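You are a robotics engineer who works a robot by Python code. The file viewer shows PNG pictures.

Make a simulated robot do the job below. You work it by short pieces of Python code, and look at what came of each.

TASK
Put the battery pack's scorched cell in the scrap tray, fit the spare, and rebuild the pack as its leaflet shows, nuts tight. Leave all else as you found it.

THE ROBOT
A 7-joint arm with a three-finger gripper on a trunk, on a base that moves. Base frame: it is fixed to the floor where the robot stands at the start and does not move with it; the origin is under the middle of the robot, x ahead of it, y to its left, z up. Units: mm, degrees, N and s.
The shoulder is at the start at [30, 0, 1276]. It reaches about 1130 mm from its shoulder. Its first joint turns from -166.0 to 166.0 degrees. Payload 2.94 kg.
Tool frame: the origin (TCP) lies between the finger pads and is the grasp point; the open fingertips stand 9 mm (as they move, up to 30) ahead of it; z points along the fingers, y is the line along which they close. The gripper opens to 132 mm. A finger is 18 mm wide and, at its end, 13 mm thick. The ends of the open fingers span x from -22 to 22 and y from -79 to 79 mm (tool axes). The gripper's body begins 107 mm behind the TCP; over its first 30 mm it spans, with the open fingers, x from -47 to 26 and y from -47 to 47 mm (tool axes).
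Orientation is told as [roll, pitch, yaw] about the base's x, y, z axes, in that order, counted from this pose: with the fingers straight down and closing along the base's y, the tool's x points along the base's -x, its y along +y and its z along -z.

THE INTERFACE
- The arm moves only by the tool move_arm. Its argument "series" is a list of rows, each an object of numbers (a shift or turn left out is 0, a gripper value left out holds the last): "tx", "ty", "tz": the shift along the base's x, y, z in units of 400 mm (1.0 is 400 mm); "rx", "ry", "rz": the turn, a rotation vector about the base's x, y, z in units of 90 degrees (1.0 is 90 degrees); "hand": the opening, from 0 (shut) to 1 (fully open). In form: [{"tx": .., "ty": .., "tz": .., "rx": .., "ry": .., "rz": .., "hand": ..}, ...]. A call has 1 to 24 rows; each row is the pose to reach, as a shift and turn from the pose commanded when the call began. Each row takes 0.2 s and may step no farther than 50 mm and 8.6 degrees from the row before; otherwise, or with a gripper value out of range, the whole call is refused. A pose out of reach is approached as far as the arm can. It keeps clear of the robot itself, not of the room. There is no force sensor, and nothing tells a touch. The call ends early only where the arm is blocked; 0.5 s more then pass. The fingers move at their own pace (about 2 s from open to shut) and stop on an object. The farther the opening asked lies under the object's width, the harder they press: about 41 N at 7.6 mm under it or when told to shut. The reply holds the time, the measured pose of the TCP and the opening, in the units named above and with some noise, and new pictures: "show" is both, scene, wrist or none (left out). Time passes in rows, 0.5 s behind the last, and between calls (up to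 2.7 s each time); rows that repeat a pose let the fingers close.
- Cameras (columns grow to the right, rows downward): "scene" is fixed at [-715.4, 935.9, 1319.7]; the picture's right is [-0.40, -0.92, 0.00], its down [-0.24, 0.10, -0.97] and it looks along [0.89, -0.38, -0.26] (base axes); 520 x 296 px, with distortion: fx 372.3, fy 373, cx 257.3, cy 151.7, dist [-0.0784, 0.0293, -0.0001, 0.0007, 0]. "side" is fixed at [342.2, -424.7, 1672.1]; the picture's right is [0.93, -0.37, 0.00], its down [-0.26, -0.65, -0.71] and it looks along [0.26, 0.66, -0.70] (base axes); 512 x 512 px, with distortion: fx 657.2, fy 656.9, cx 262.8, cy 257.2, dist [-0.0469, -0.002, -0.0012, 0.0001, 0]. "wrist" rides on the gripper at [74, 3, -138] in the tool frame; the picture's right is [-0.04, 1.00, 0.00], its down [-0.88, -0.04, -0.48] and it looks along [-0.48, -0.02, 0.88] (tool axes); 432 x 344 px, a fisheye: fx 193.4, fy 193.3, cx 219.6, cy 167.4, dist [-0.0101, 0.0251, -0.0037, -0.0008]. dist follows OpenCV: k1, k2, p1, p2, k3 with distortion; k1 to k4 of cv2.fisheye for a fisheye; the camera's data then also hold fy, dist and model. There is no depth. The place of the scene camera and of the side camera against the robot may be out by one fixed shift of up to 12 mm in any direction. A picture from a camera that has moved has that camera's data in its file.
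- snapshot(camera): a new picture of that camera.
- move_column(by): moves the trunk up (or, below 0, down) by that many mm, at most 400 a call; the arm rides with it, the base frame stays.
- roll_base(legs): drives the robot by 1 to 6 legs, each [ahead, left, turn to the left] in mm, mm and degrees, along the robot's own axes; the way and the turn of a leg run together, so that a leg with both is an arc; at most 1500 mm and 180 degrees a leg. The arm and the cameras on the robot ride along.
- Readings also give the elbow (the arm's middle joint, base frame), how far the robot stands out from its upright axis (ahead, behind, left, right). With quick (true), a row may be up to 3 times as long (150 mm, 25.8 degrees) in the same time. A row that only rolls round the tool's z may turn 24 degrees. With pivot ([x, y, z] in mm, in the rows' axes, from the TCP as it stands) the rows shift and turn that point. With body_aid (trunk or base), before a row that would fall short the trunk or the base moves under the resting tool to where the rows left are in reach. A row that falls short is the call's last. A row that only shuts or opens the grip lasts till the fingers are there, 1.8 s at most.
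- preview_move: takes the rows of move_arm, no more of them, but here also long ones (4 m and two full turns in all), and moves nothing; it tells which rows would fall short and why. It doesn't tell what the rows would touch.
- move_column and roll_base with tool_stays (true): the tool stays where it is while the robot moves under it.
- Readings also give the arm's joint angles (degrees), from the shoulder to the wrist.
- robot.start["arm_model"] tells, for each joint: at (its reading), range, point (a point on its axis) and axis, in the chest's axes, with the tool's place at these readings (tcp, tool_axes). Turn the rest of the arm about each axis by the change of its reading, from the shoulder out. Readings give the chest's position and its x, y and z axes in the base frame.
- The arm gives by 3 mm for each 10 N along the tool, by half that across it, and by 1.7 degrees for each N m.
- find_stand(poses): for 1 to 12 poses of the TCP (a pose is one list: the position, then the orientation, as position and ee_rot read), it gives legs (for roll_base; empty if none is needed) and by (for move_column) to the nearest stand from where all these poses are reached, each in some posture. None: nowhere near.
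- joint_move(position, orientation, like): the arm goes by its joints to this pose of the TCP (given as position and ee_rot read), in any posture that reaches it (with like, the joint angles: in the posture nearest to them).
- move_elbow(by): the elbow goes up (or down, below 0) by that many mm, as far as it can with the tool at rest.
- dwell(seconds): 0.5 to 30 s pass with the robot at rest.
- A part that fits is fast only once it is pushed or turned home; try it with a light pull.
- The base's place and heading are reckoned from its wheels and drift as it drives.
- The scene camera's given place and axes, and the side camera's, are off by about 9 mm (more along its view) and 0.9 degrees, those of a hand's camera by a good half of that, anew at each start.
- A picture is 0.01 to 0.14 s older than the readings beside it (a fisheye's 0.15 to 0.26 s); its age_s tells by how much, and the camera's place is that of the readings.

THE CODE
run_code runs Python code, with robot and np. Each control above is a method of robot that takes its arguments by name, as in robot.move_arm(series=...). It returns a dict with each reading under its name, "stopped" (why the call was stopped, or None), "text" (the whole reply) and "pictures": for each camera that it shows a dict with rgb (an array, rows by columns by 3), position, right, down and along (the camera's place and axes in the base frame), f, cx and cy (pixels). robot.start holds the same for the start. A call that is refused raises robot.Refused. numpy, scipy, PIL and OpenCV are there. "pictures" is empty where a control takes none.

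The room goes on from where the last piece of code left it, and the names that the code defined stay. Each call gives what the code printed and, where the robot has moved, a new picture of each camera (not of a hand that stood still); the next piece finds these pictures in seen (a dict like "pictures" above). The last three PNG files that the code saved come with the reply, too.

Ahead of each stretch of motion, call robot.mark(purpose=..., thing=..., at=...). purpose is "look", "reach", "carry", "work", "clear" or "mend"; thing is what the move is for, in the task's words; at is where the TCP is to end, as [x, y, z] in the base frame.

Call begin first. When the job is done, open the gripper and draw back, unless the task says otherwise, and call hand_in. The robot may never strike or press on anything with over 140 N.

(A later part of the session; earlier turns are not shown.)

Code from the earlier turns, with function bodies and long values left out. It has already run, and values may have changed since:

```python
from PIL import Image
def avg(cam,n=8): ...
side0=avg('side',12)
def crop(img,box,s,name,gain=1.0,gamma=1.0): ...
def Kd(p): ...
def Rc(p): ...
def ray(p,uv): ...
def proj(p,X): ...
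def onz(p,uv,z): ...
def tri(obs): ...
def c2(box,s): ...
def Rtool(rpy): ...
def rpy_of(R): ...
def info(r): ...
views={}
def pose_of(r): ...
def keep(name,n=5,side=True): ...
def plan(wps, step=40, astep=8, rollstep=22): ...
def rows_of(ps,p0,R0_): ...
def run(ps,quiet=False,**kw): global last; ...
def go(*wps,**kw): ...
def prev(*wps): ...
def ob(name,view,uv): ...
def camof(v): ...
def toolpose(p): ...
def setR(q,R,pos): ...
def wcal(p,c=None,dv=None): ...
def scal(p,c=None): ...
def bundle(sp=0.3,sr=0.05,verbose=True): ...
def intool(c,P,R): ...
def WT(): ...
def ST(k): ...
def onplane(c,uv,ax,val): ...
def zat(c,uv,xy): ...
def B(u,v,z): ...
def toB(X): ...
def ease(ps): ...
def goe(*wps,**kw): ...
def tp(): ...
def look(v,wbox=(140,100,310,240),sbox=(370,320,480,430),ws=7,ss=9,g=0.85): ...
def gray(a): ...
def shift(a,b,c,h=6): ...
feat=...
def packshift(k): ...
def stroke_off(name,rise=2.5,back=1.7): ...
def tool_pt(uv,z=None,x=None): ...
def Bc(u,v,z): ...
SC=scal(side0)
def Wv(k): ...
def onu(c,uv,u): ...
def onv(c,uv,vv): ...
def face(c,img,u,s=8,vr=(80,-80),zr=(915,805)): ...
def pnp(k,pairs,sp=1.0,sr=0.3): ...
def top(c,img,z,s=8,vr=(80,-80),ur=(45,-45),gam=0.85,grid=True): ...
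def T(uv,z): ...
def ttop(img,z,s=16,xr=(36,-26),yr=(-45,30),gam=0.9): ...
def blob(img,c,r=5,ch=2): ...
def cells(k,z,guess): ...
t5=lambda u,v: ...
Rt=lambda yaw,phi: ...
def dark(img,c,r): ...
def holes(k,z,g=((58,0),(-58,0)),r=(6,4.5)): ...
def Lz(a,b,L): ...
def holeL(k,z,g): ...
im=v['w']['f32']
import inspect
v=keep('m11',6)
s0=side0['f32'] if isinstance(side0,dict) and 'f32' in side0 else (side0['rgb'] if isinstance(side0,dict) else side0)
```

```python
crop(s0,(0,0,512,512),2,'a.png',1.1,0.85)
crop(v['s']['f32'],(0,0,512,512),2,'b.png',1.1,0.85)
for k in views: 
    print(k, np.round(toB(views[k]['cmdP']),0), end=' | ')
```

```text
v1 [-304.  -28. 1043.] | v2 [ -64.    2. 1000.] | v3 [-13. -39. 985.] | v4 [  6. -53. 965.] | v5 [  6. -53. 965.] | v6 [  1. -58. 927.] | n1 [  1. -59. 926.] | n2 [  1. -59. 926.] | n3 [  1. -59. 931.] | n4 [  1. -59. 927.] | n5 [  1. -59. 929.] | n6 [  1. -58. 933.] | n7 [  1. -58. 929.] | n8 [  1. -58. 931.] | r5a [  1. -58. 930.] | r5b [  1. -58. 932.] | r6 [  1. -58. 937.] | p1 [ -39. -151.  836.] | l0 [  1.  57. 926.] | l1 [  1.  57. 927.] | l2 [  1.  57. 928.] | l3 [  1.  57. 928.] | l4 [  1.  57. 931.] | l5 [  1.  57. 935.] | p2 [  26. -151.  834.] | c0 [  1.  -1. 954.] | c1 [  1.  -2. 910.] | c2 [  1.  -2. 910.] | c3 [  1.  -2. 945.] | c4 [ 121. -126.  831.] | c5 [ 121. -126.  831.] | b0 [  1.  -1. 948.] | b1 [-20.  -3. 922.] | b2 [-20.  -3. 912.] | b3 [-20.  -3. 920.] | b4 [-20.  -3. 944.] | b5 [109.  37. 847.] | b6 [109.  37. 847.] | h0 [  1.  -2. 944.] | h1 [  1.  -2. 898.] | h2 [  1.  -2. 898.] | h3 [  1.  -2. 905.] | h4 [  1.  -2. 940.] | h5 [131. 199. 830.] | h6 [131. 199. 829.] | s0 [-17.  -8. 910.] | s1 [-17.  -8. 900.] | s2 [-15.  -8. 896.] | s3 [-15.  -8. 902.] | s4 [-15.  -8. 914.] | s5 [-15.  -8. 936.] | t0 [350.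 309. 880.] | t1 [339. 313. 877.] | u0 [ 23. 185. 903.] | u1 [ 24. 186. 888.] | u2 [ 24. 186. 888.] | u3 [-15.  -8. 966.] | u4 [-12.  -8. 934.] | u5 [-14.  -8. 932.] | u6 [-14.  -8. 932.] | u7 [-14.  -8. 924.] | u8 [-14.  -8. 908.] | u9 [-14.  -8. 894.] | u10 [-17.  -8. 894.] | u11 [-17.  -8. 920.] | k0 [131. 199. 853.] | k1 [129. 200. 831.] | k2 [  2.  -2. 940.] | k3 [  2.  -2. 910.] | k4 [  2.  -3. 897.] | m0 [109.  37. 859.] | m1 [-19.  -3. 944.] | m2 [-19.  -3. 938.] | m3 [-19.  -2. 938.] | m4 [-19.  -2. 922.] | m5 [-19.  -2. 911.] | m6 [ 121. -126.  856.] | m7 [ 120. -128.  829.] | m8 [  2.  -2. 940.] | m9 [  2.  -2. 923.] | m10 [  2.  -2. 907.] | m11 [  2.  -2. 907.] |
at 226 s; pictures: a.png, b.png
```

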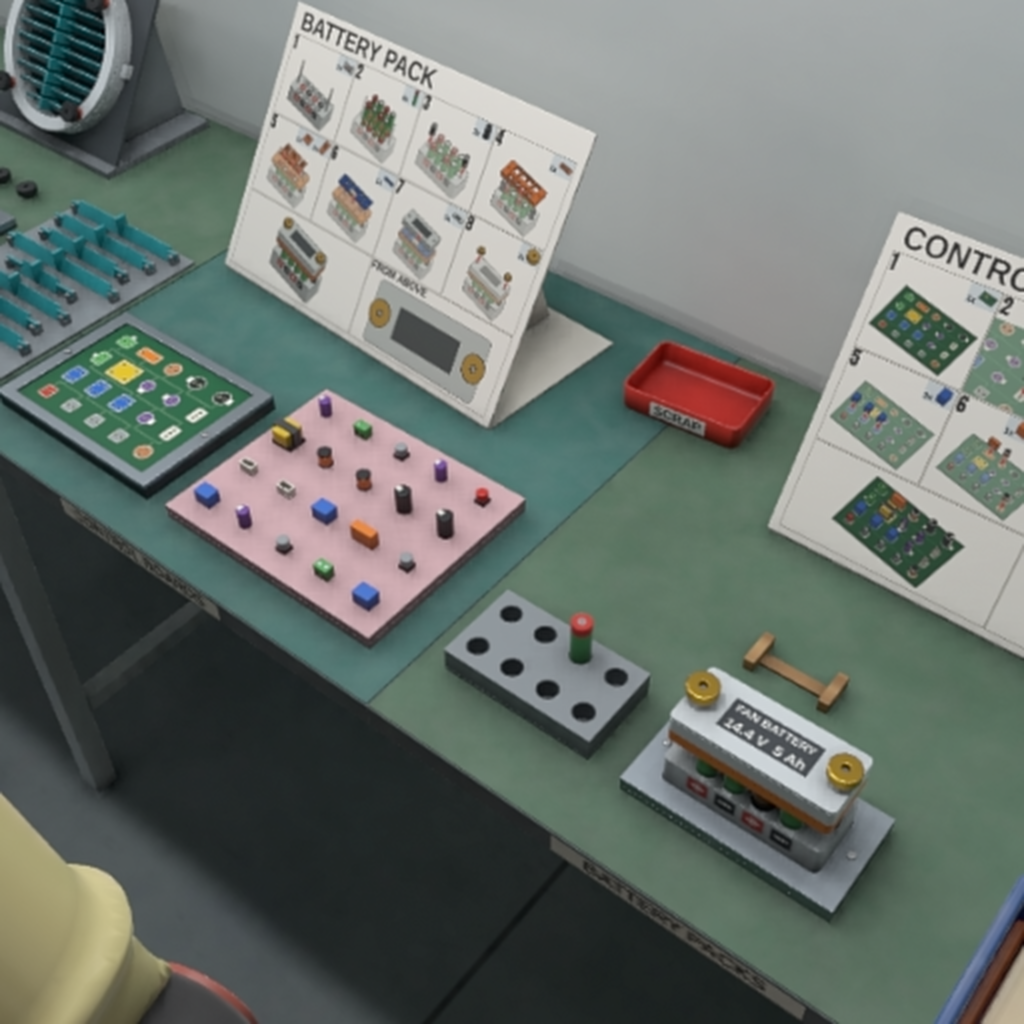

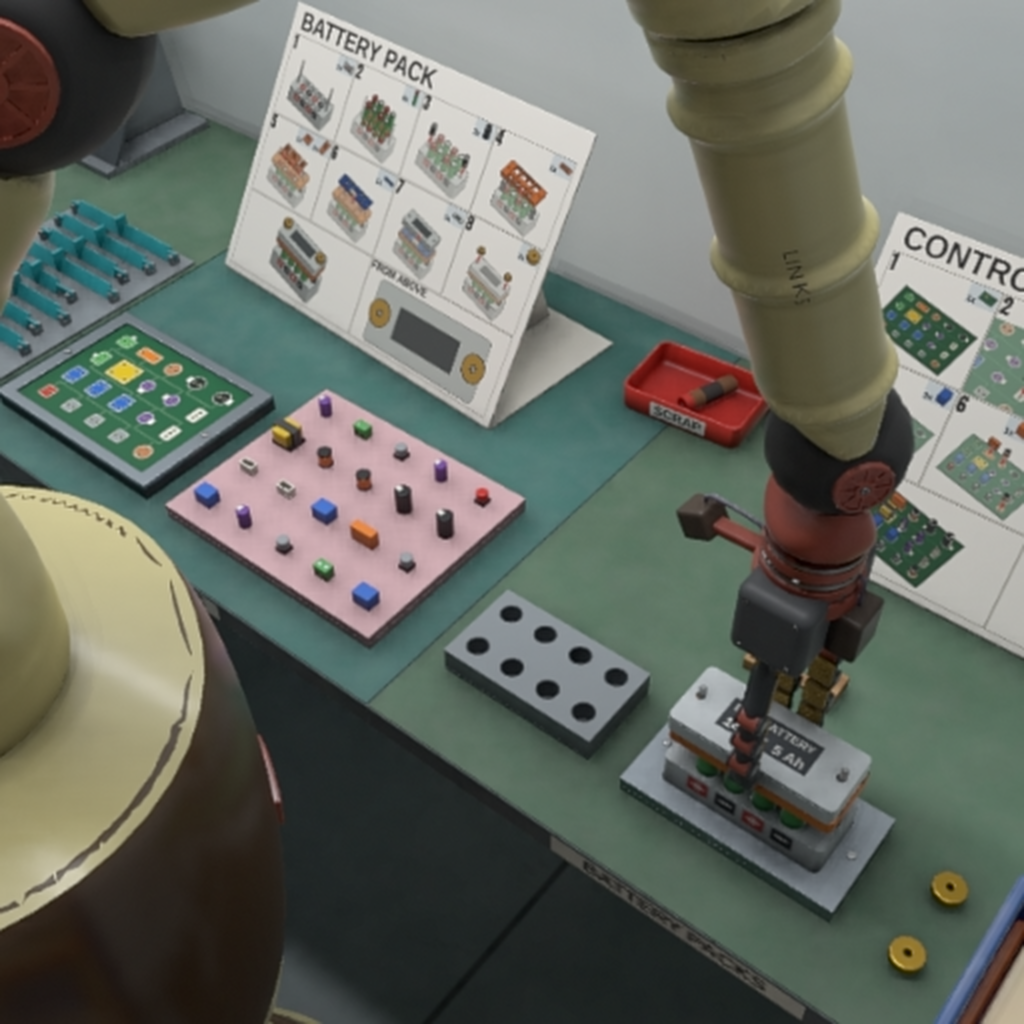

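```python
L=avg('side',30)['f32']
crop(L,(110,0,305,215),6,'a.png',1.0,1.1)
crop(views['k4']['w']['f32'],(140,60,310,250),6,'b.png',1.05,0.85)
crop(views['h0']['w']['f32'],(140,60,340,250),6,'c.png',1.05,0.85)
```

```text
at 226 s; pictures: a.png, b.png, c.png
```

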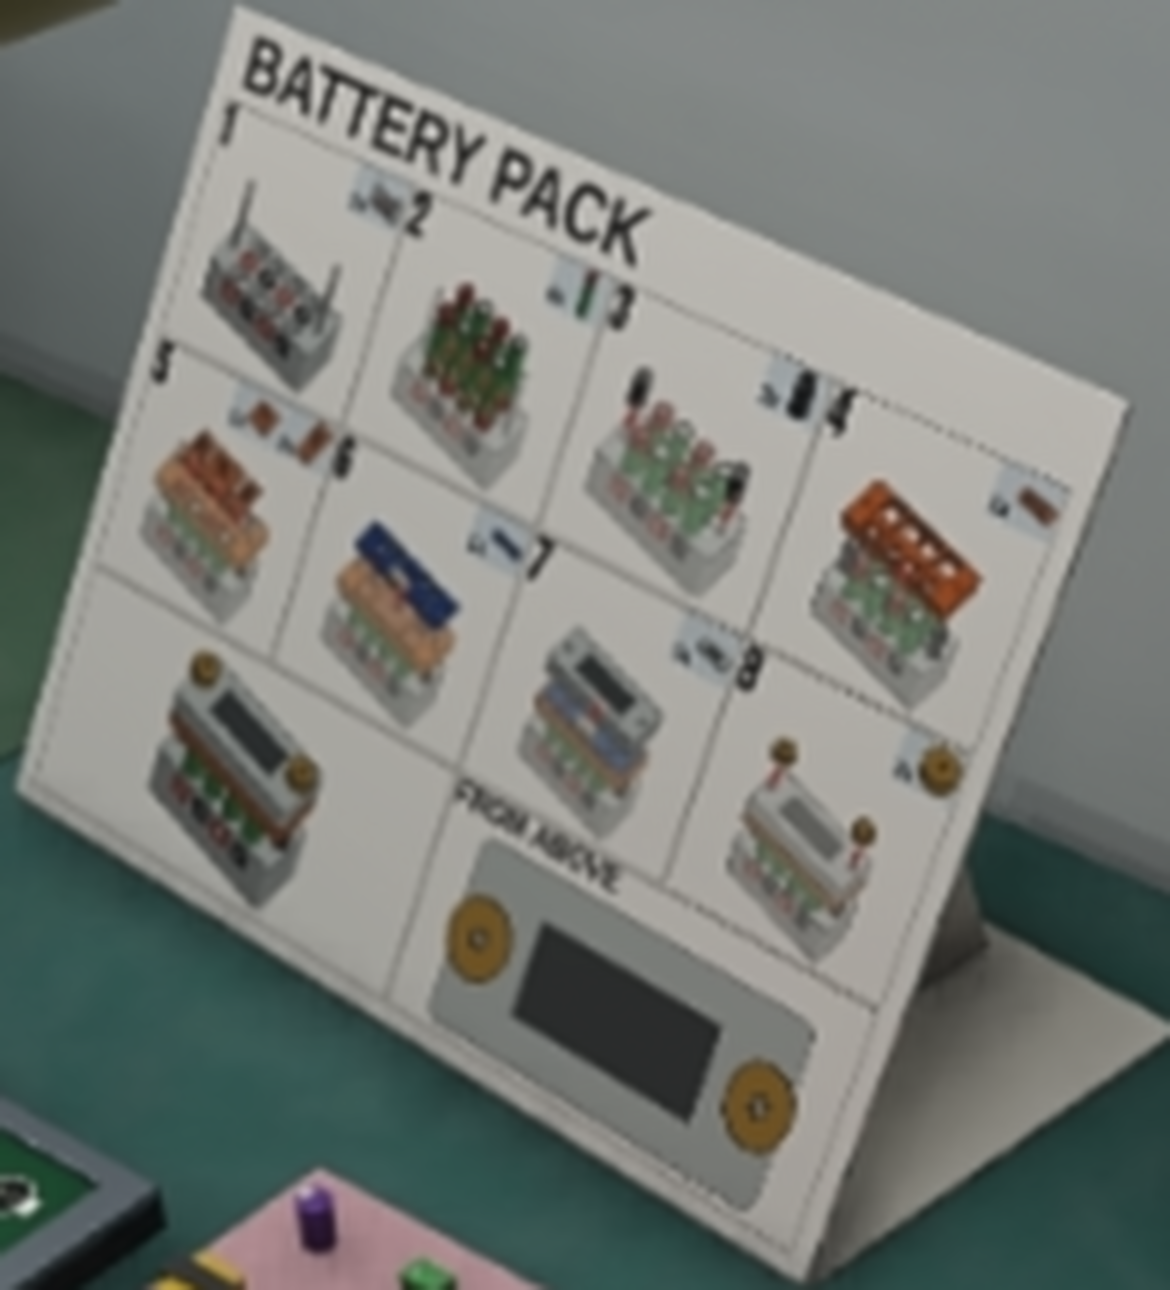

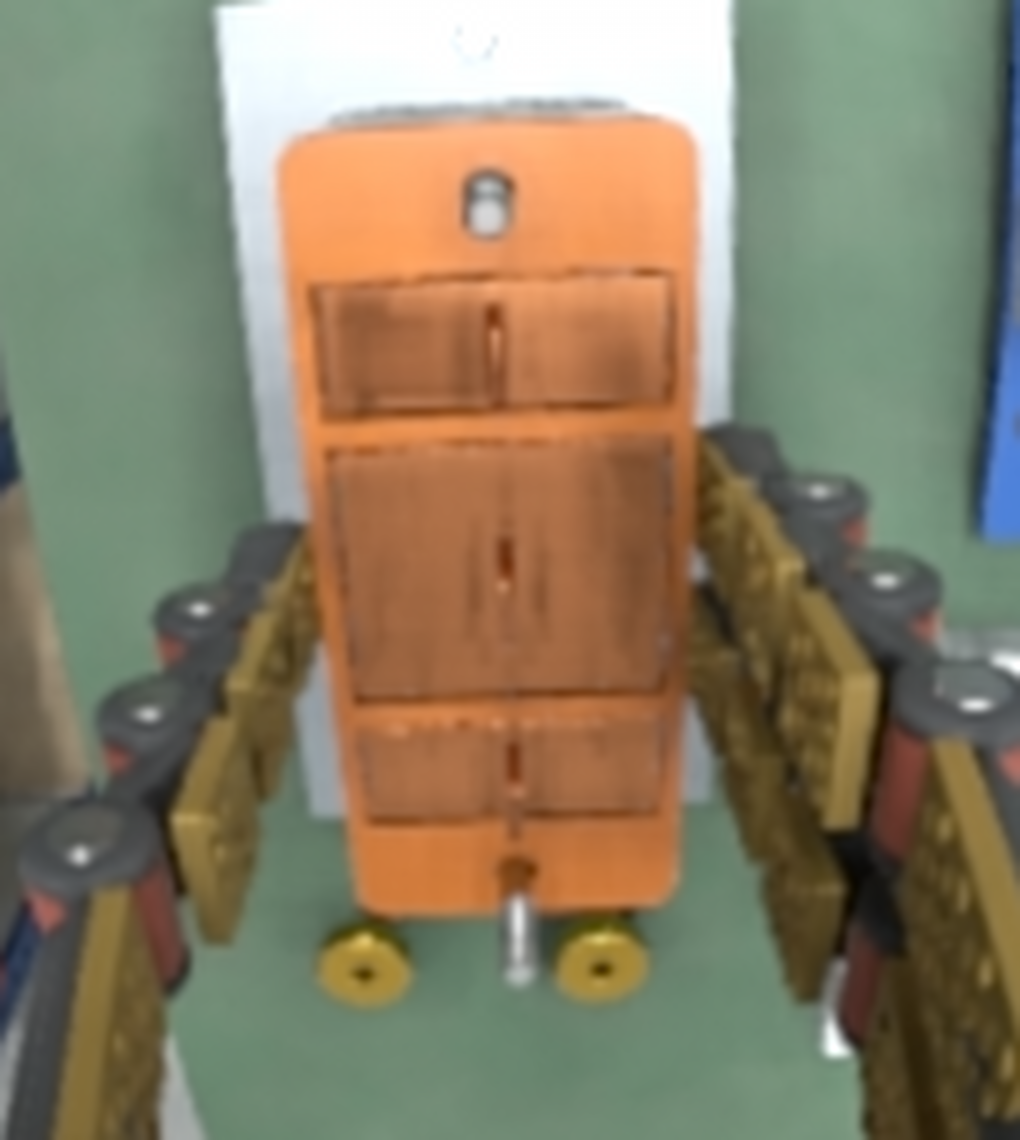

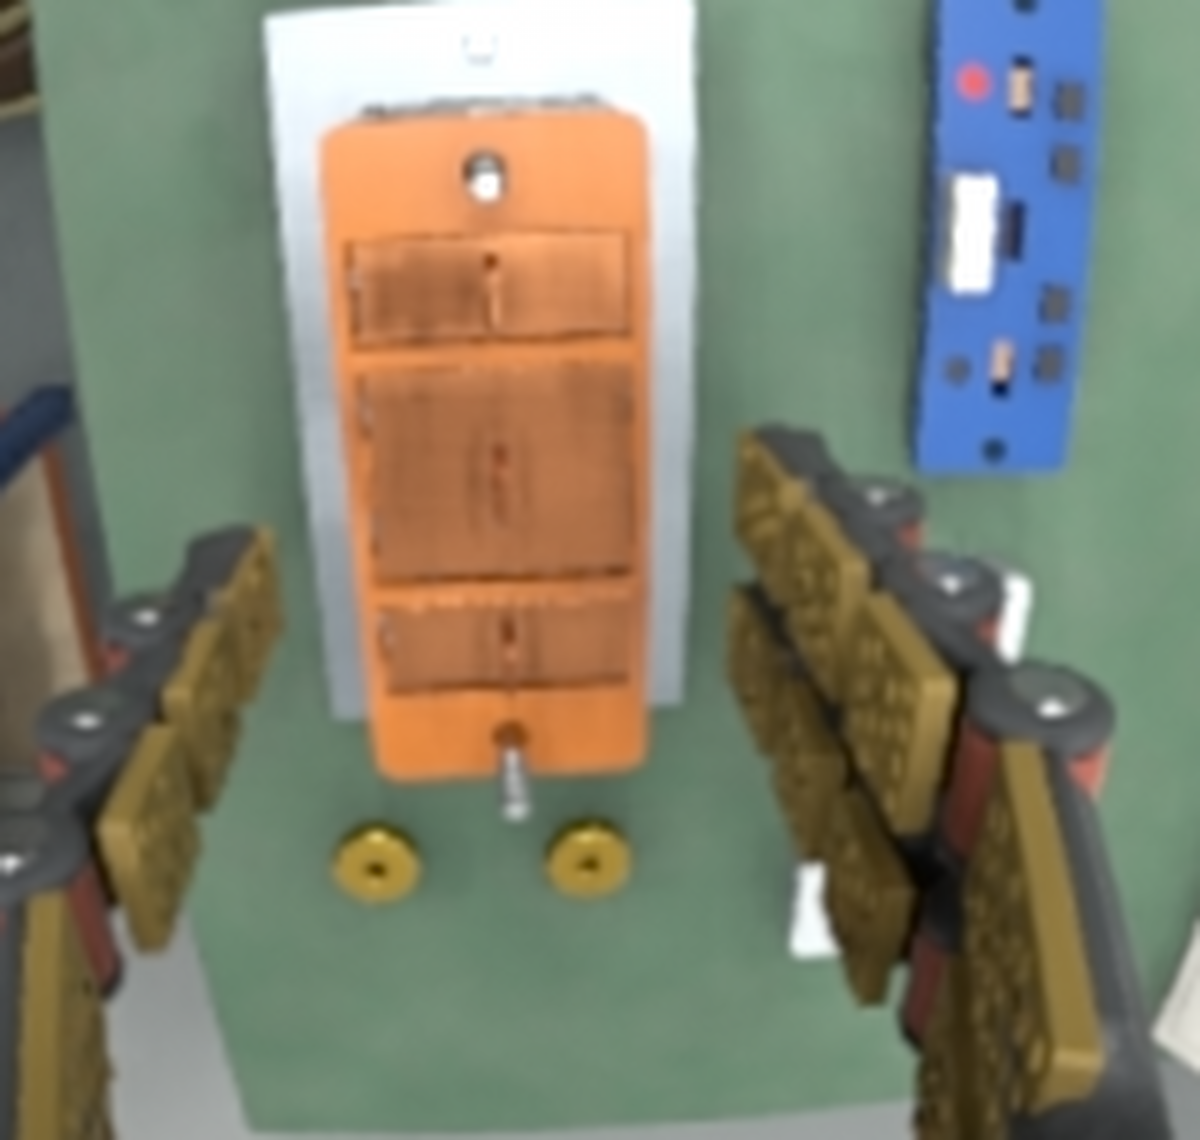

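```python
robot.mark(purpose="work",thing="cover",at=list(B(0.7,-0.9,907)))
go(dict(p=Bc(0.7,-0.9,906.7)),dict(n=1))
v=keep('m12',8)
pts={'lab_tl':(369,350),'lab_bl':(359,362),'lab_br':(403,388),'lab_tr':(412,375),'c_tl':(356,334),'c_r':(436,381),'c_b':(417,406),'hold_b':(415,415),'hold_l':(335,366),'base_b':(408,435),'plus':(349,393),'minus':(390,420)}
for k,c in pts.items():
    print(k,np.round(shift(s0,views['m11']['s']['f32'],c,4),2),np.round(shift(s0,v['s']['f32'],c,4),2),np.round(shift(views['m11']['s']['f32'],v['s']['f32'],c,4),2))
crop(v['s']['f32'],(290,280,480,450),6,'b.png',1.15,0.75)
crop(v['w']['f32'],(150,60,300,240),6,'a.png',1.0,1.2)
```

```text
t 226.3 pos [707.6  20.  908.7] err [-1.66  0.47  3.5 ] rot [0.1, 0.2, -59.9] rerr [ 0.22  0.01 -0.  ] w 57.7 J [10.4, 37.4, 15.9, 107.3, 0.6, 19.2, 49.1]
lab_tl [-0.64 -0.78] [-0.46 -0.61] [0.35 0.11]
lab_bl [-0.42 -0.29] [-0.18 -0.19] [0.27 0.12]
lab_br [-0.57 -0.53] [-0.32 -0.35] [0.3  0.18]
lab_tr [-0.5 -0.7] [-0.23 -0.62] [0.32 0.12]
c_tl [-1.22 -0.06] [-0.98 -0.01] [0.25 0.07]
c_r [-0.62 -0.53] [-0.33 -0.38] [0.33 0.17]
c_b [-0.11 -0.61] [ 0.14 -0.48] [0.21 0.13]
hold_b [ 0.28 -0.5 ] [ 0.53 -0.54] [ 0.05 -0.09]
hold_l [ 0.36 -0.4 ] [ 0.44 -0.48] [ 0.07 -0.05]
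base_b [-0.52  0.16] [-0.49  0.13] [ 0.02 -0.02]
plus [ 0.17 -0.29] [ 0.18 -0.34] [-0.01 -0.01]
minus [ 0.17 -0.29] [ 0.2  -0.31] [0.02 0.02]
at 226 s; pictures: scene, wrist, side, b.png, a.png
```

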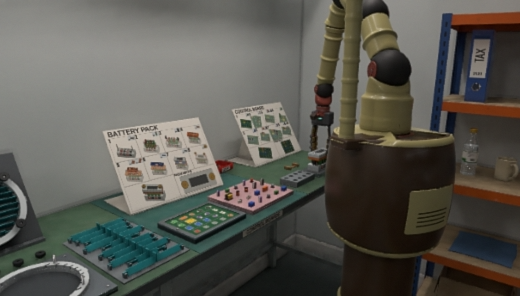

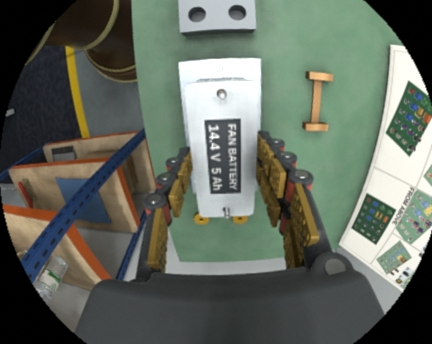

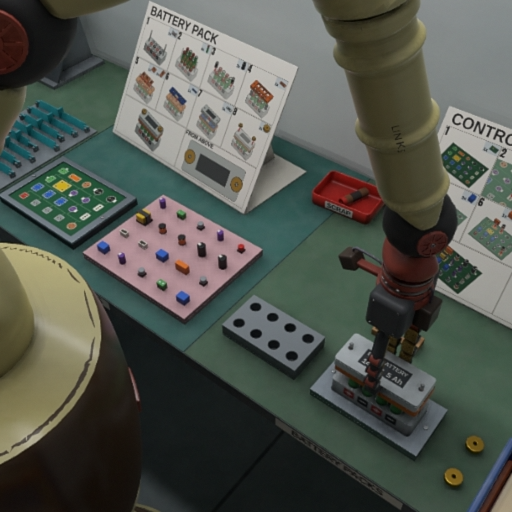

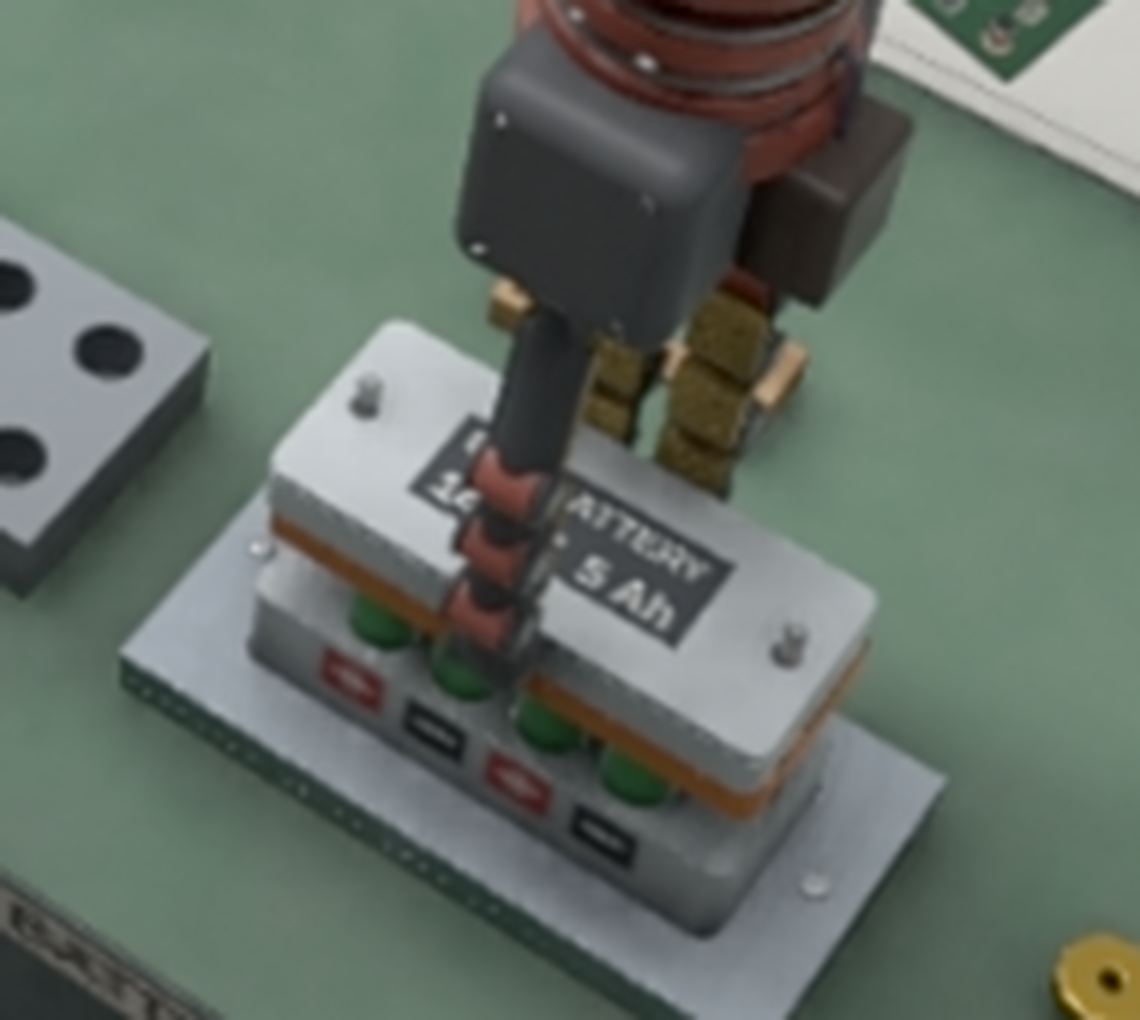

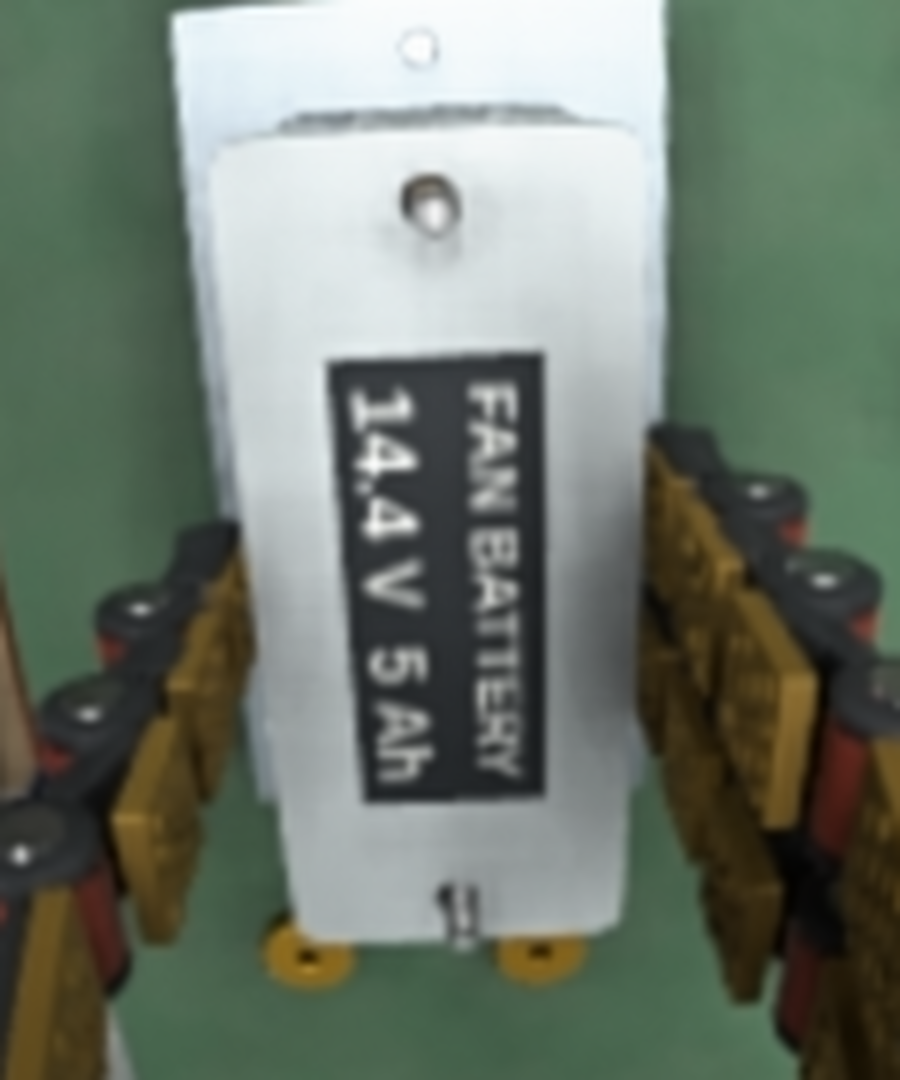

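```python
robot.mark(purpose="clear",thing="cover",at=list(B(0.7,-0.9,945)))
go(dict(p=Bc(0.7,-0.9,908.3),w=72),dict(n=2),dict(p=Bc(0.7,-0.9,945)),quiet=True)
robot.mark(purpose="reach",thing="first nut",at=list(B(22.5,-149.5,836)))
run(ease(plan([dict(p=Bc(14,-105,948),yaw=5,w=38,astep=17),dict(p=Bc(22,-145,905),yaw=30,astep=14),dict(p=Bc(23,-149.5,862),step=25)])+[]),quick=True)
v=keep('q0',6)
Image.fromarray(ttop(v['w']['f32'],862-816.0,14,(40,-30),(-35,35))).save('a.png')
crop(v['s']['f32'],(300,290,512,512),5,'b.png',1.15,0.75)
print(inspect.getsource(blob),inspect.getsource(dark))
```

```text
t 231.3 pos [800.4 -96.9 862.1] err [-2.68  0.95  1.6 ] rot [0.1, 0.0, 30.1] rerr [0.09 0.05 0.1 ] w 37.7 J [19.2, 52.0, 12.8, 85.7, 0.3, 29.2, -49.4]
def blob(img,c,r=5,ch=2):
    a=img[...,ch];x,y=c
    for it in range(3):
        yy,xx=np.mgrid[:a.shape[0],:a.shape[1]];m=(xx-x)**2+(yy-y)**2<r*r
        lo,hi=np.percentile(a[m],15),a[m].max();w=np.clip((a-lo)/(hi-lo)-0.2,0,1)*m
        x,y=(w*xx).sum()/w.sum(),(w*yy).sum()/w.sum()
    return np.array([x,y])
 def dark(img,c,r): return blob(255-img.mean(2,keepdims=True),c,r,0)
at 231 s; pictures: scene, wrist, side, a.png, b.png
```

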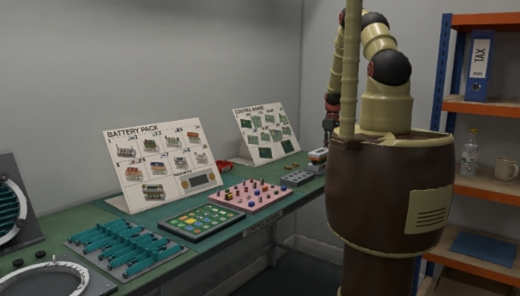

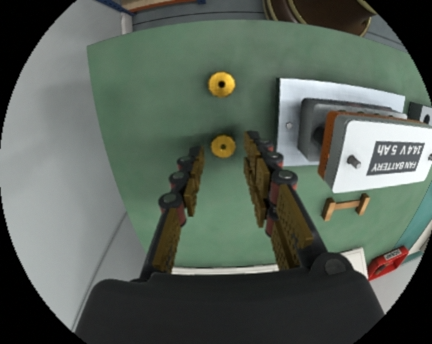

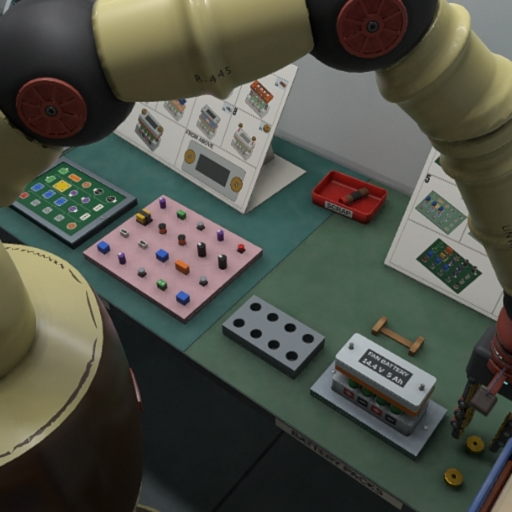

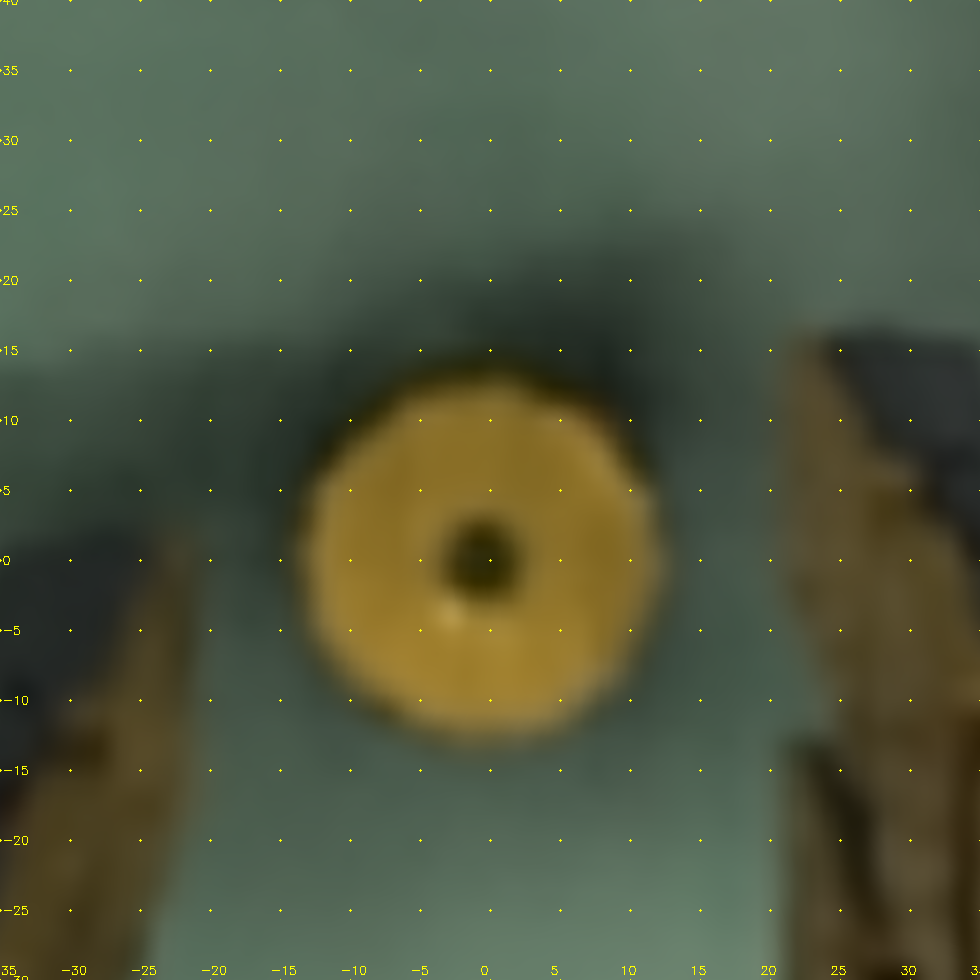

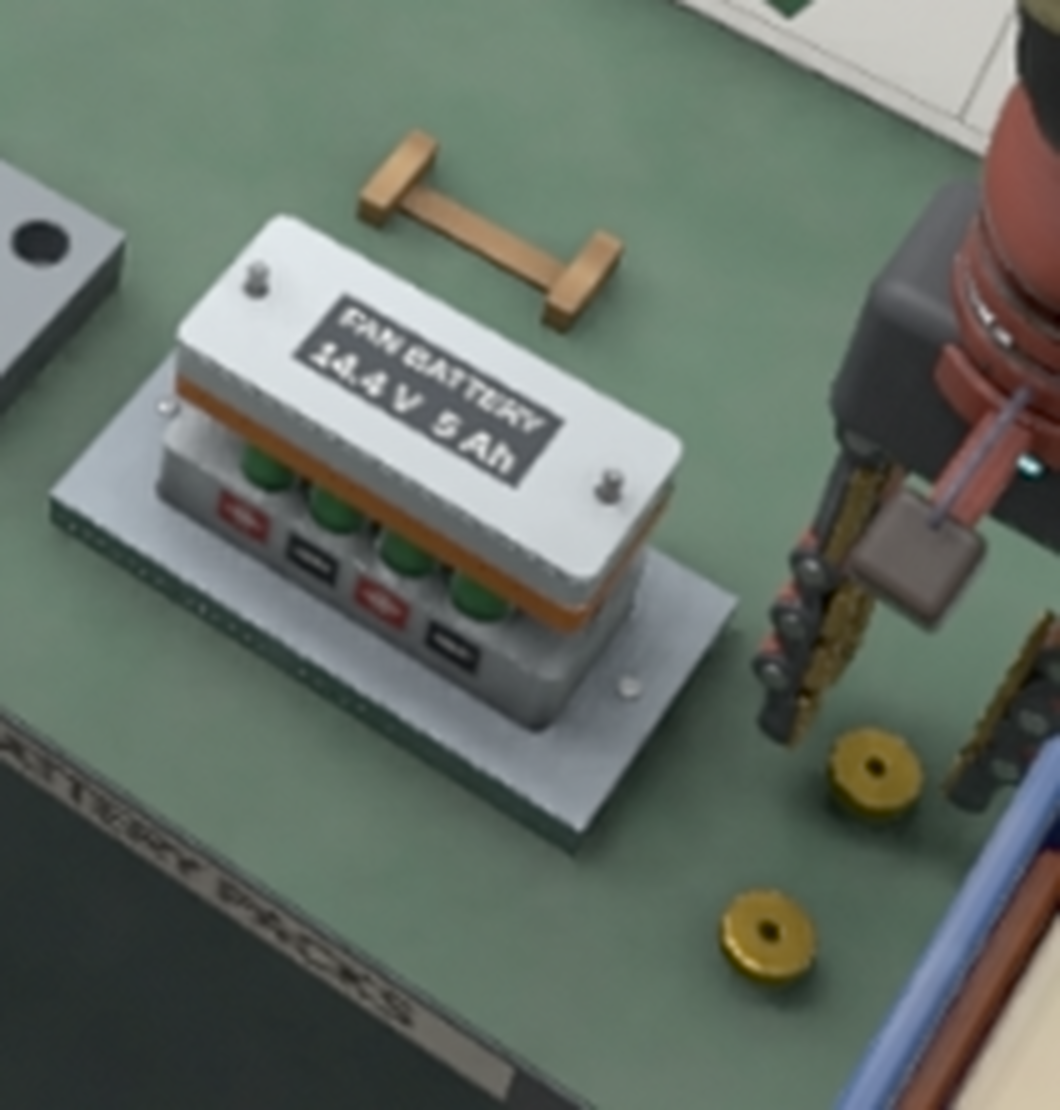

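```python
print('ref',T((224.3,156.7),20.5))
robot.mark(purpose="reach",thing="first nut",at=list(B(22.5,-149.9,836)))
goe(dict(p=Bc(23,-149.9,836.0),step=16))
go(dict(w=15),dict(n=1))
v=keep('q1',6)
c=dark(v['w']['f32'],(224.3,156.7),4.5);print(c,T(c,20.5))
for k in ['p1','p2','r6','l5']:
    c=dark(views[k]['w']['f32'],(224.3,156.7),4.5);print(k,c,T(c,20.5),views[k]['r']['ee_rot'],views[k]['r']['position'],views[k]['r']['width'])
Image.fromarray(np.hstack([ttop(v['w']['f32'],20.5,12,(30,-30),(-25,25)),ttop(views['l5']['w']['f32'],20.5,12,(30,-30),(-25,25))])).save('a.png')
crop(v['s']['f32'],(430,390,512,500),8,'b.png',1.15,0.75)
```

```text
ref [0.15 0.41]
t 232.2 pos [802.5 -98.1 836.6] err [-0.78  0.09  2.1 ] rot [0.1, 0.1, 30.1] rerr [0.04 0.14 0.1 ] w 37.7 J [19.2, 54.5, 13.4, 84.0, 0.3, 27.9, -49.4]
t 233.6 pos [802.8 -96.5 835.3] err [-0.48  1.69  0.8 ] rot [0.2, 0.1, 30.1] rerr [0.12 0.19 0.1 ] w 24.2 J [19.2, 54.7, 13.4, 83.8, 0.4, 28.0, -49.6]
[223.86 156.69] [0.18 0.01]
p1 [224.71 157.05] [-0.22  0.77] [0.1, 0.0, 0.2] [748.4, -131.1, 836.8] 24.0
p2 [223.76 157.6 ] [-0.74 -0.12] [0.0, -0.1, 30.0] [802.6, -97.0, 835.6] 24.1
r6 [224.38 156.97] [-0.13  0.48] [0.3, -0.2, 150.0] [735.9, -29.1, 938.1] 24.0
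l5 [223.86 157.37] [-0.51 -0.02] [0.0, 0.0, 162.0] [677.8, 72.4, 936.6] 24.1
at 234 s; pictures: scene, wrist, side, a.png, b.png
```

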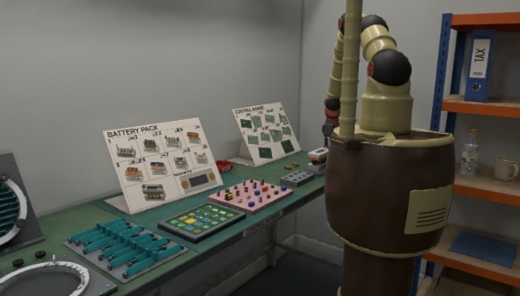

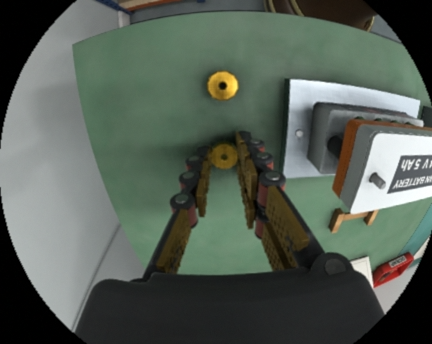

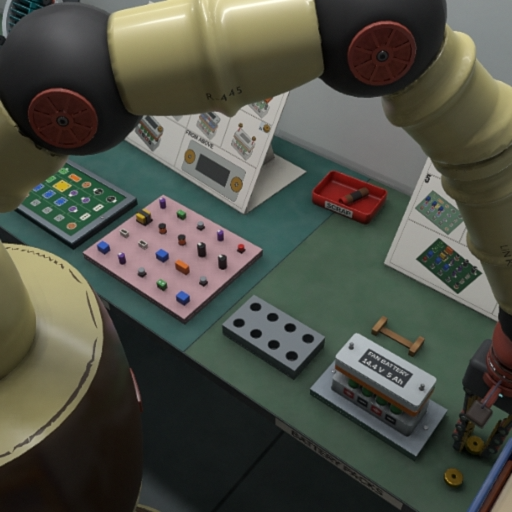

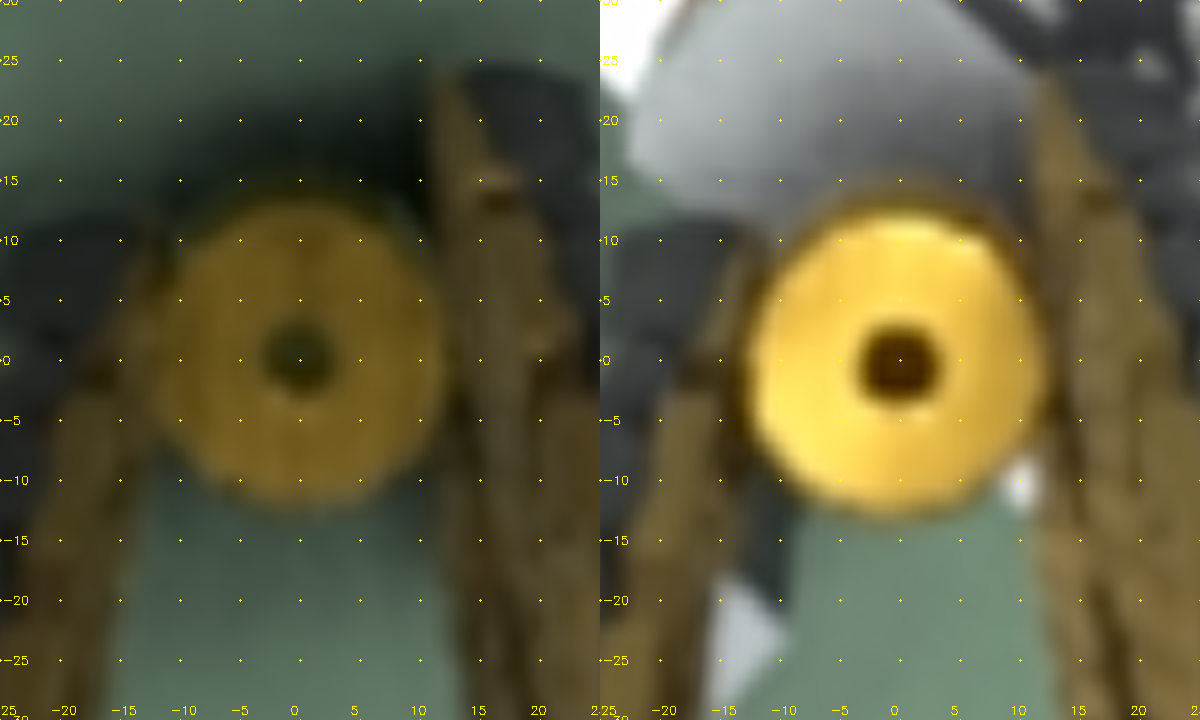

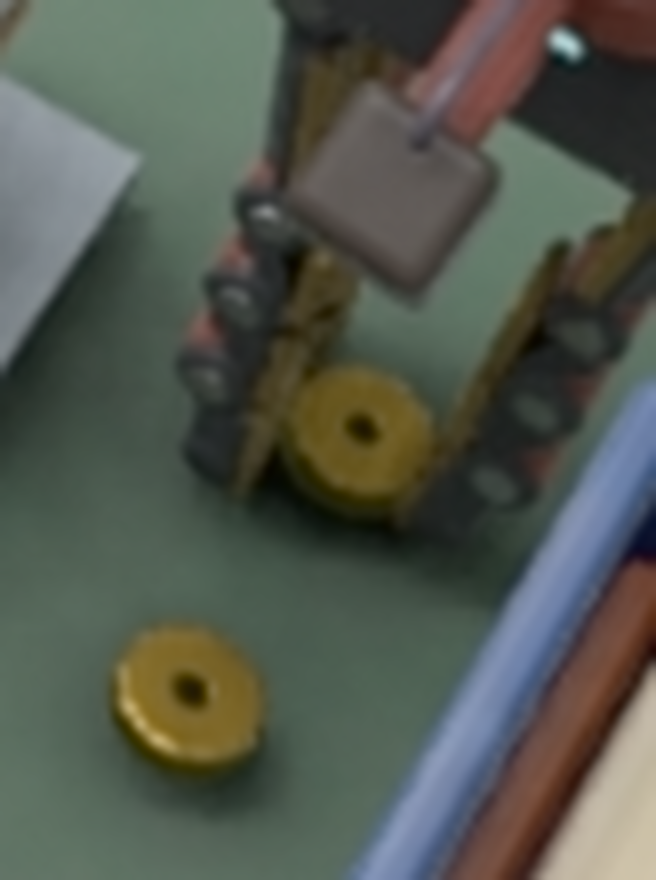

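```python
robot.mark(purpose="carry",thing="first nut",at=list(B(0.5,56.9,932)))
ps=plan([dict(p=Bc(23,-149.9,860),step=25),dict(p=Bc(20,-135,930),yaw=36),dict(p=Bc(14,-95,980),yaw=55,astep=14),dict(p=Bc(2,40,990),yaw=146,astep=17),dict(p=Bc(0.3,56.5,982),yaw=162,astep=10)])
run(ease(ps)+[ps[-1]],quick=True)
v=keep('q2',8)
z=982-905.7
Image.fromarray(ttop(v['w']['f32'],z,14,(35,-25),(-30,40),1.0)).save('a.png')
crop(v['w']['f32'],(170,40,330,200),6,'c.png',1.0,1.1)
crop(v['s']['f32'],(300,270,430,400),8,'b.png',1.15,0.75)
c=dark(v['w']['f32'],(224,156.7),4.5);print(c,T(c,20.5))
```

```text
t 237.7 pos [677.9  69.9 982.5] err [-2.23  0.91  2.  ] rot [0.1, -0.3, 162.1] rerr [-0.    0.32  0.1 ] w 24.2 J [5.1, 23.9, 20.2, 112.0, 0.0, 23.9, -167.0]
[223.76 156.79] [ 0.08 -0.09]
at 238 s; pictures: scene, wrist, side, a.png, c.png, b.png
```

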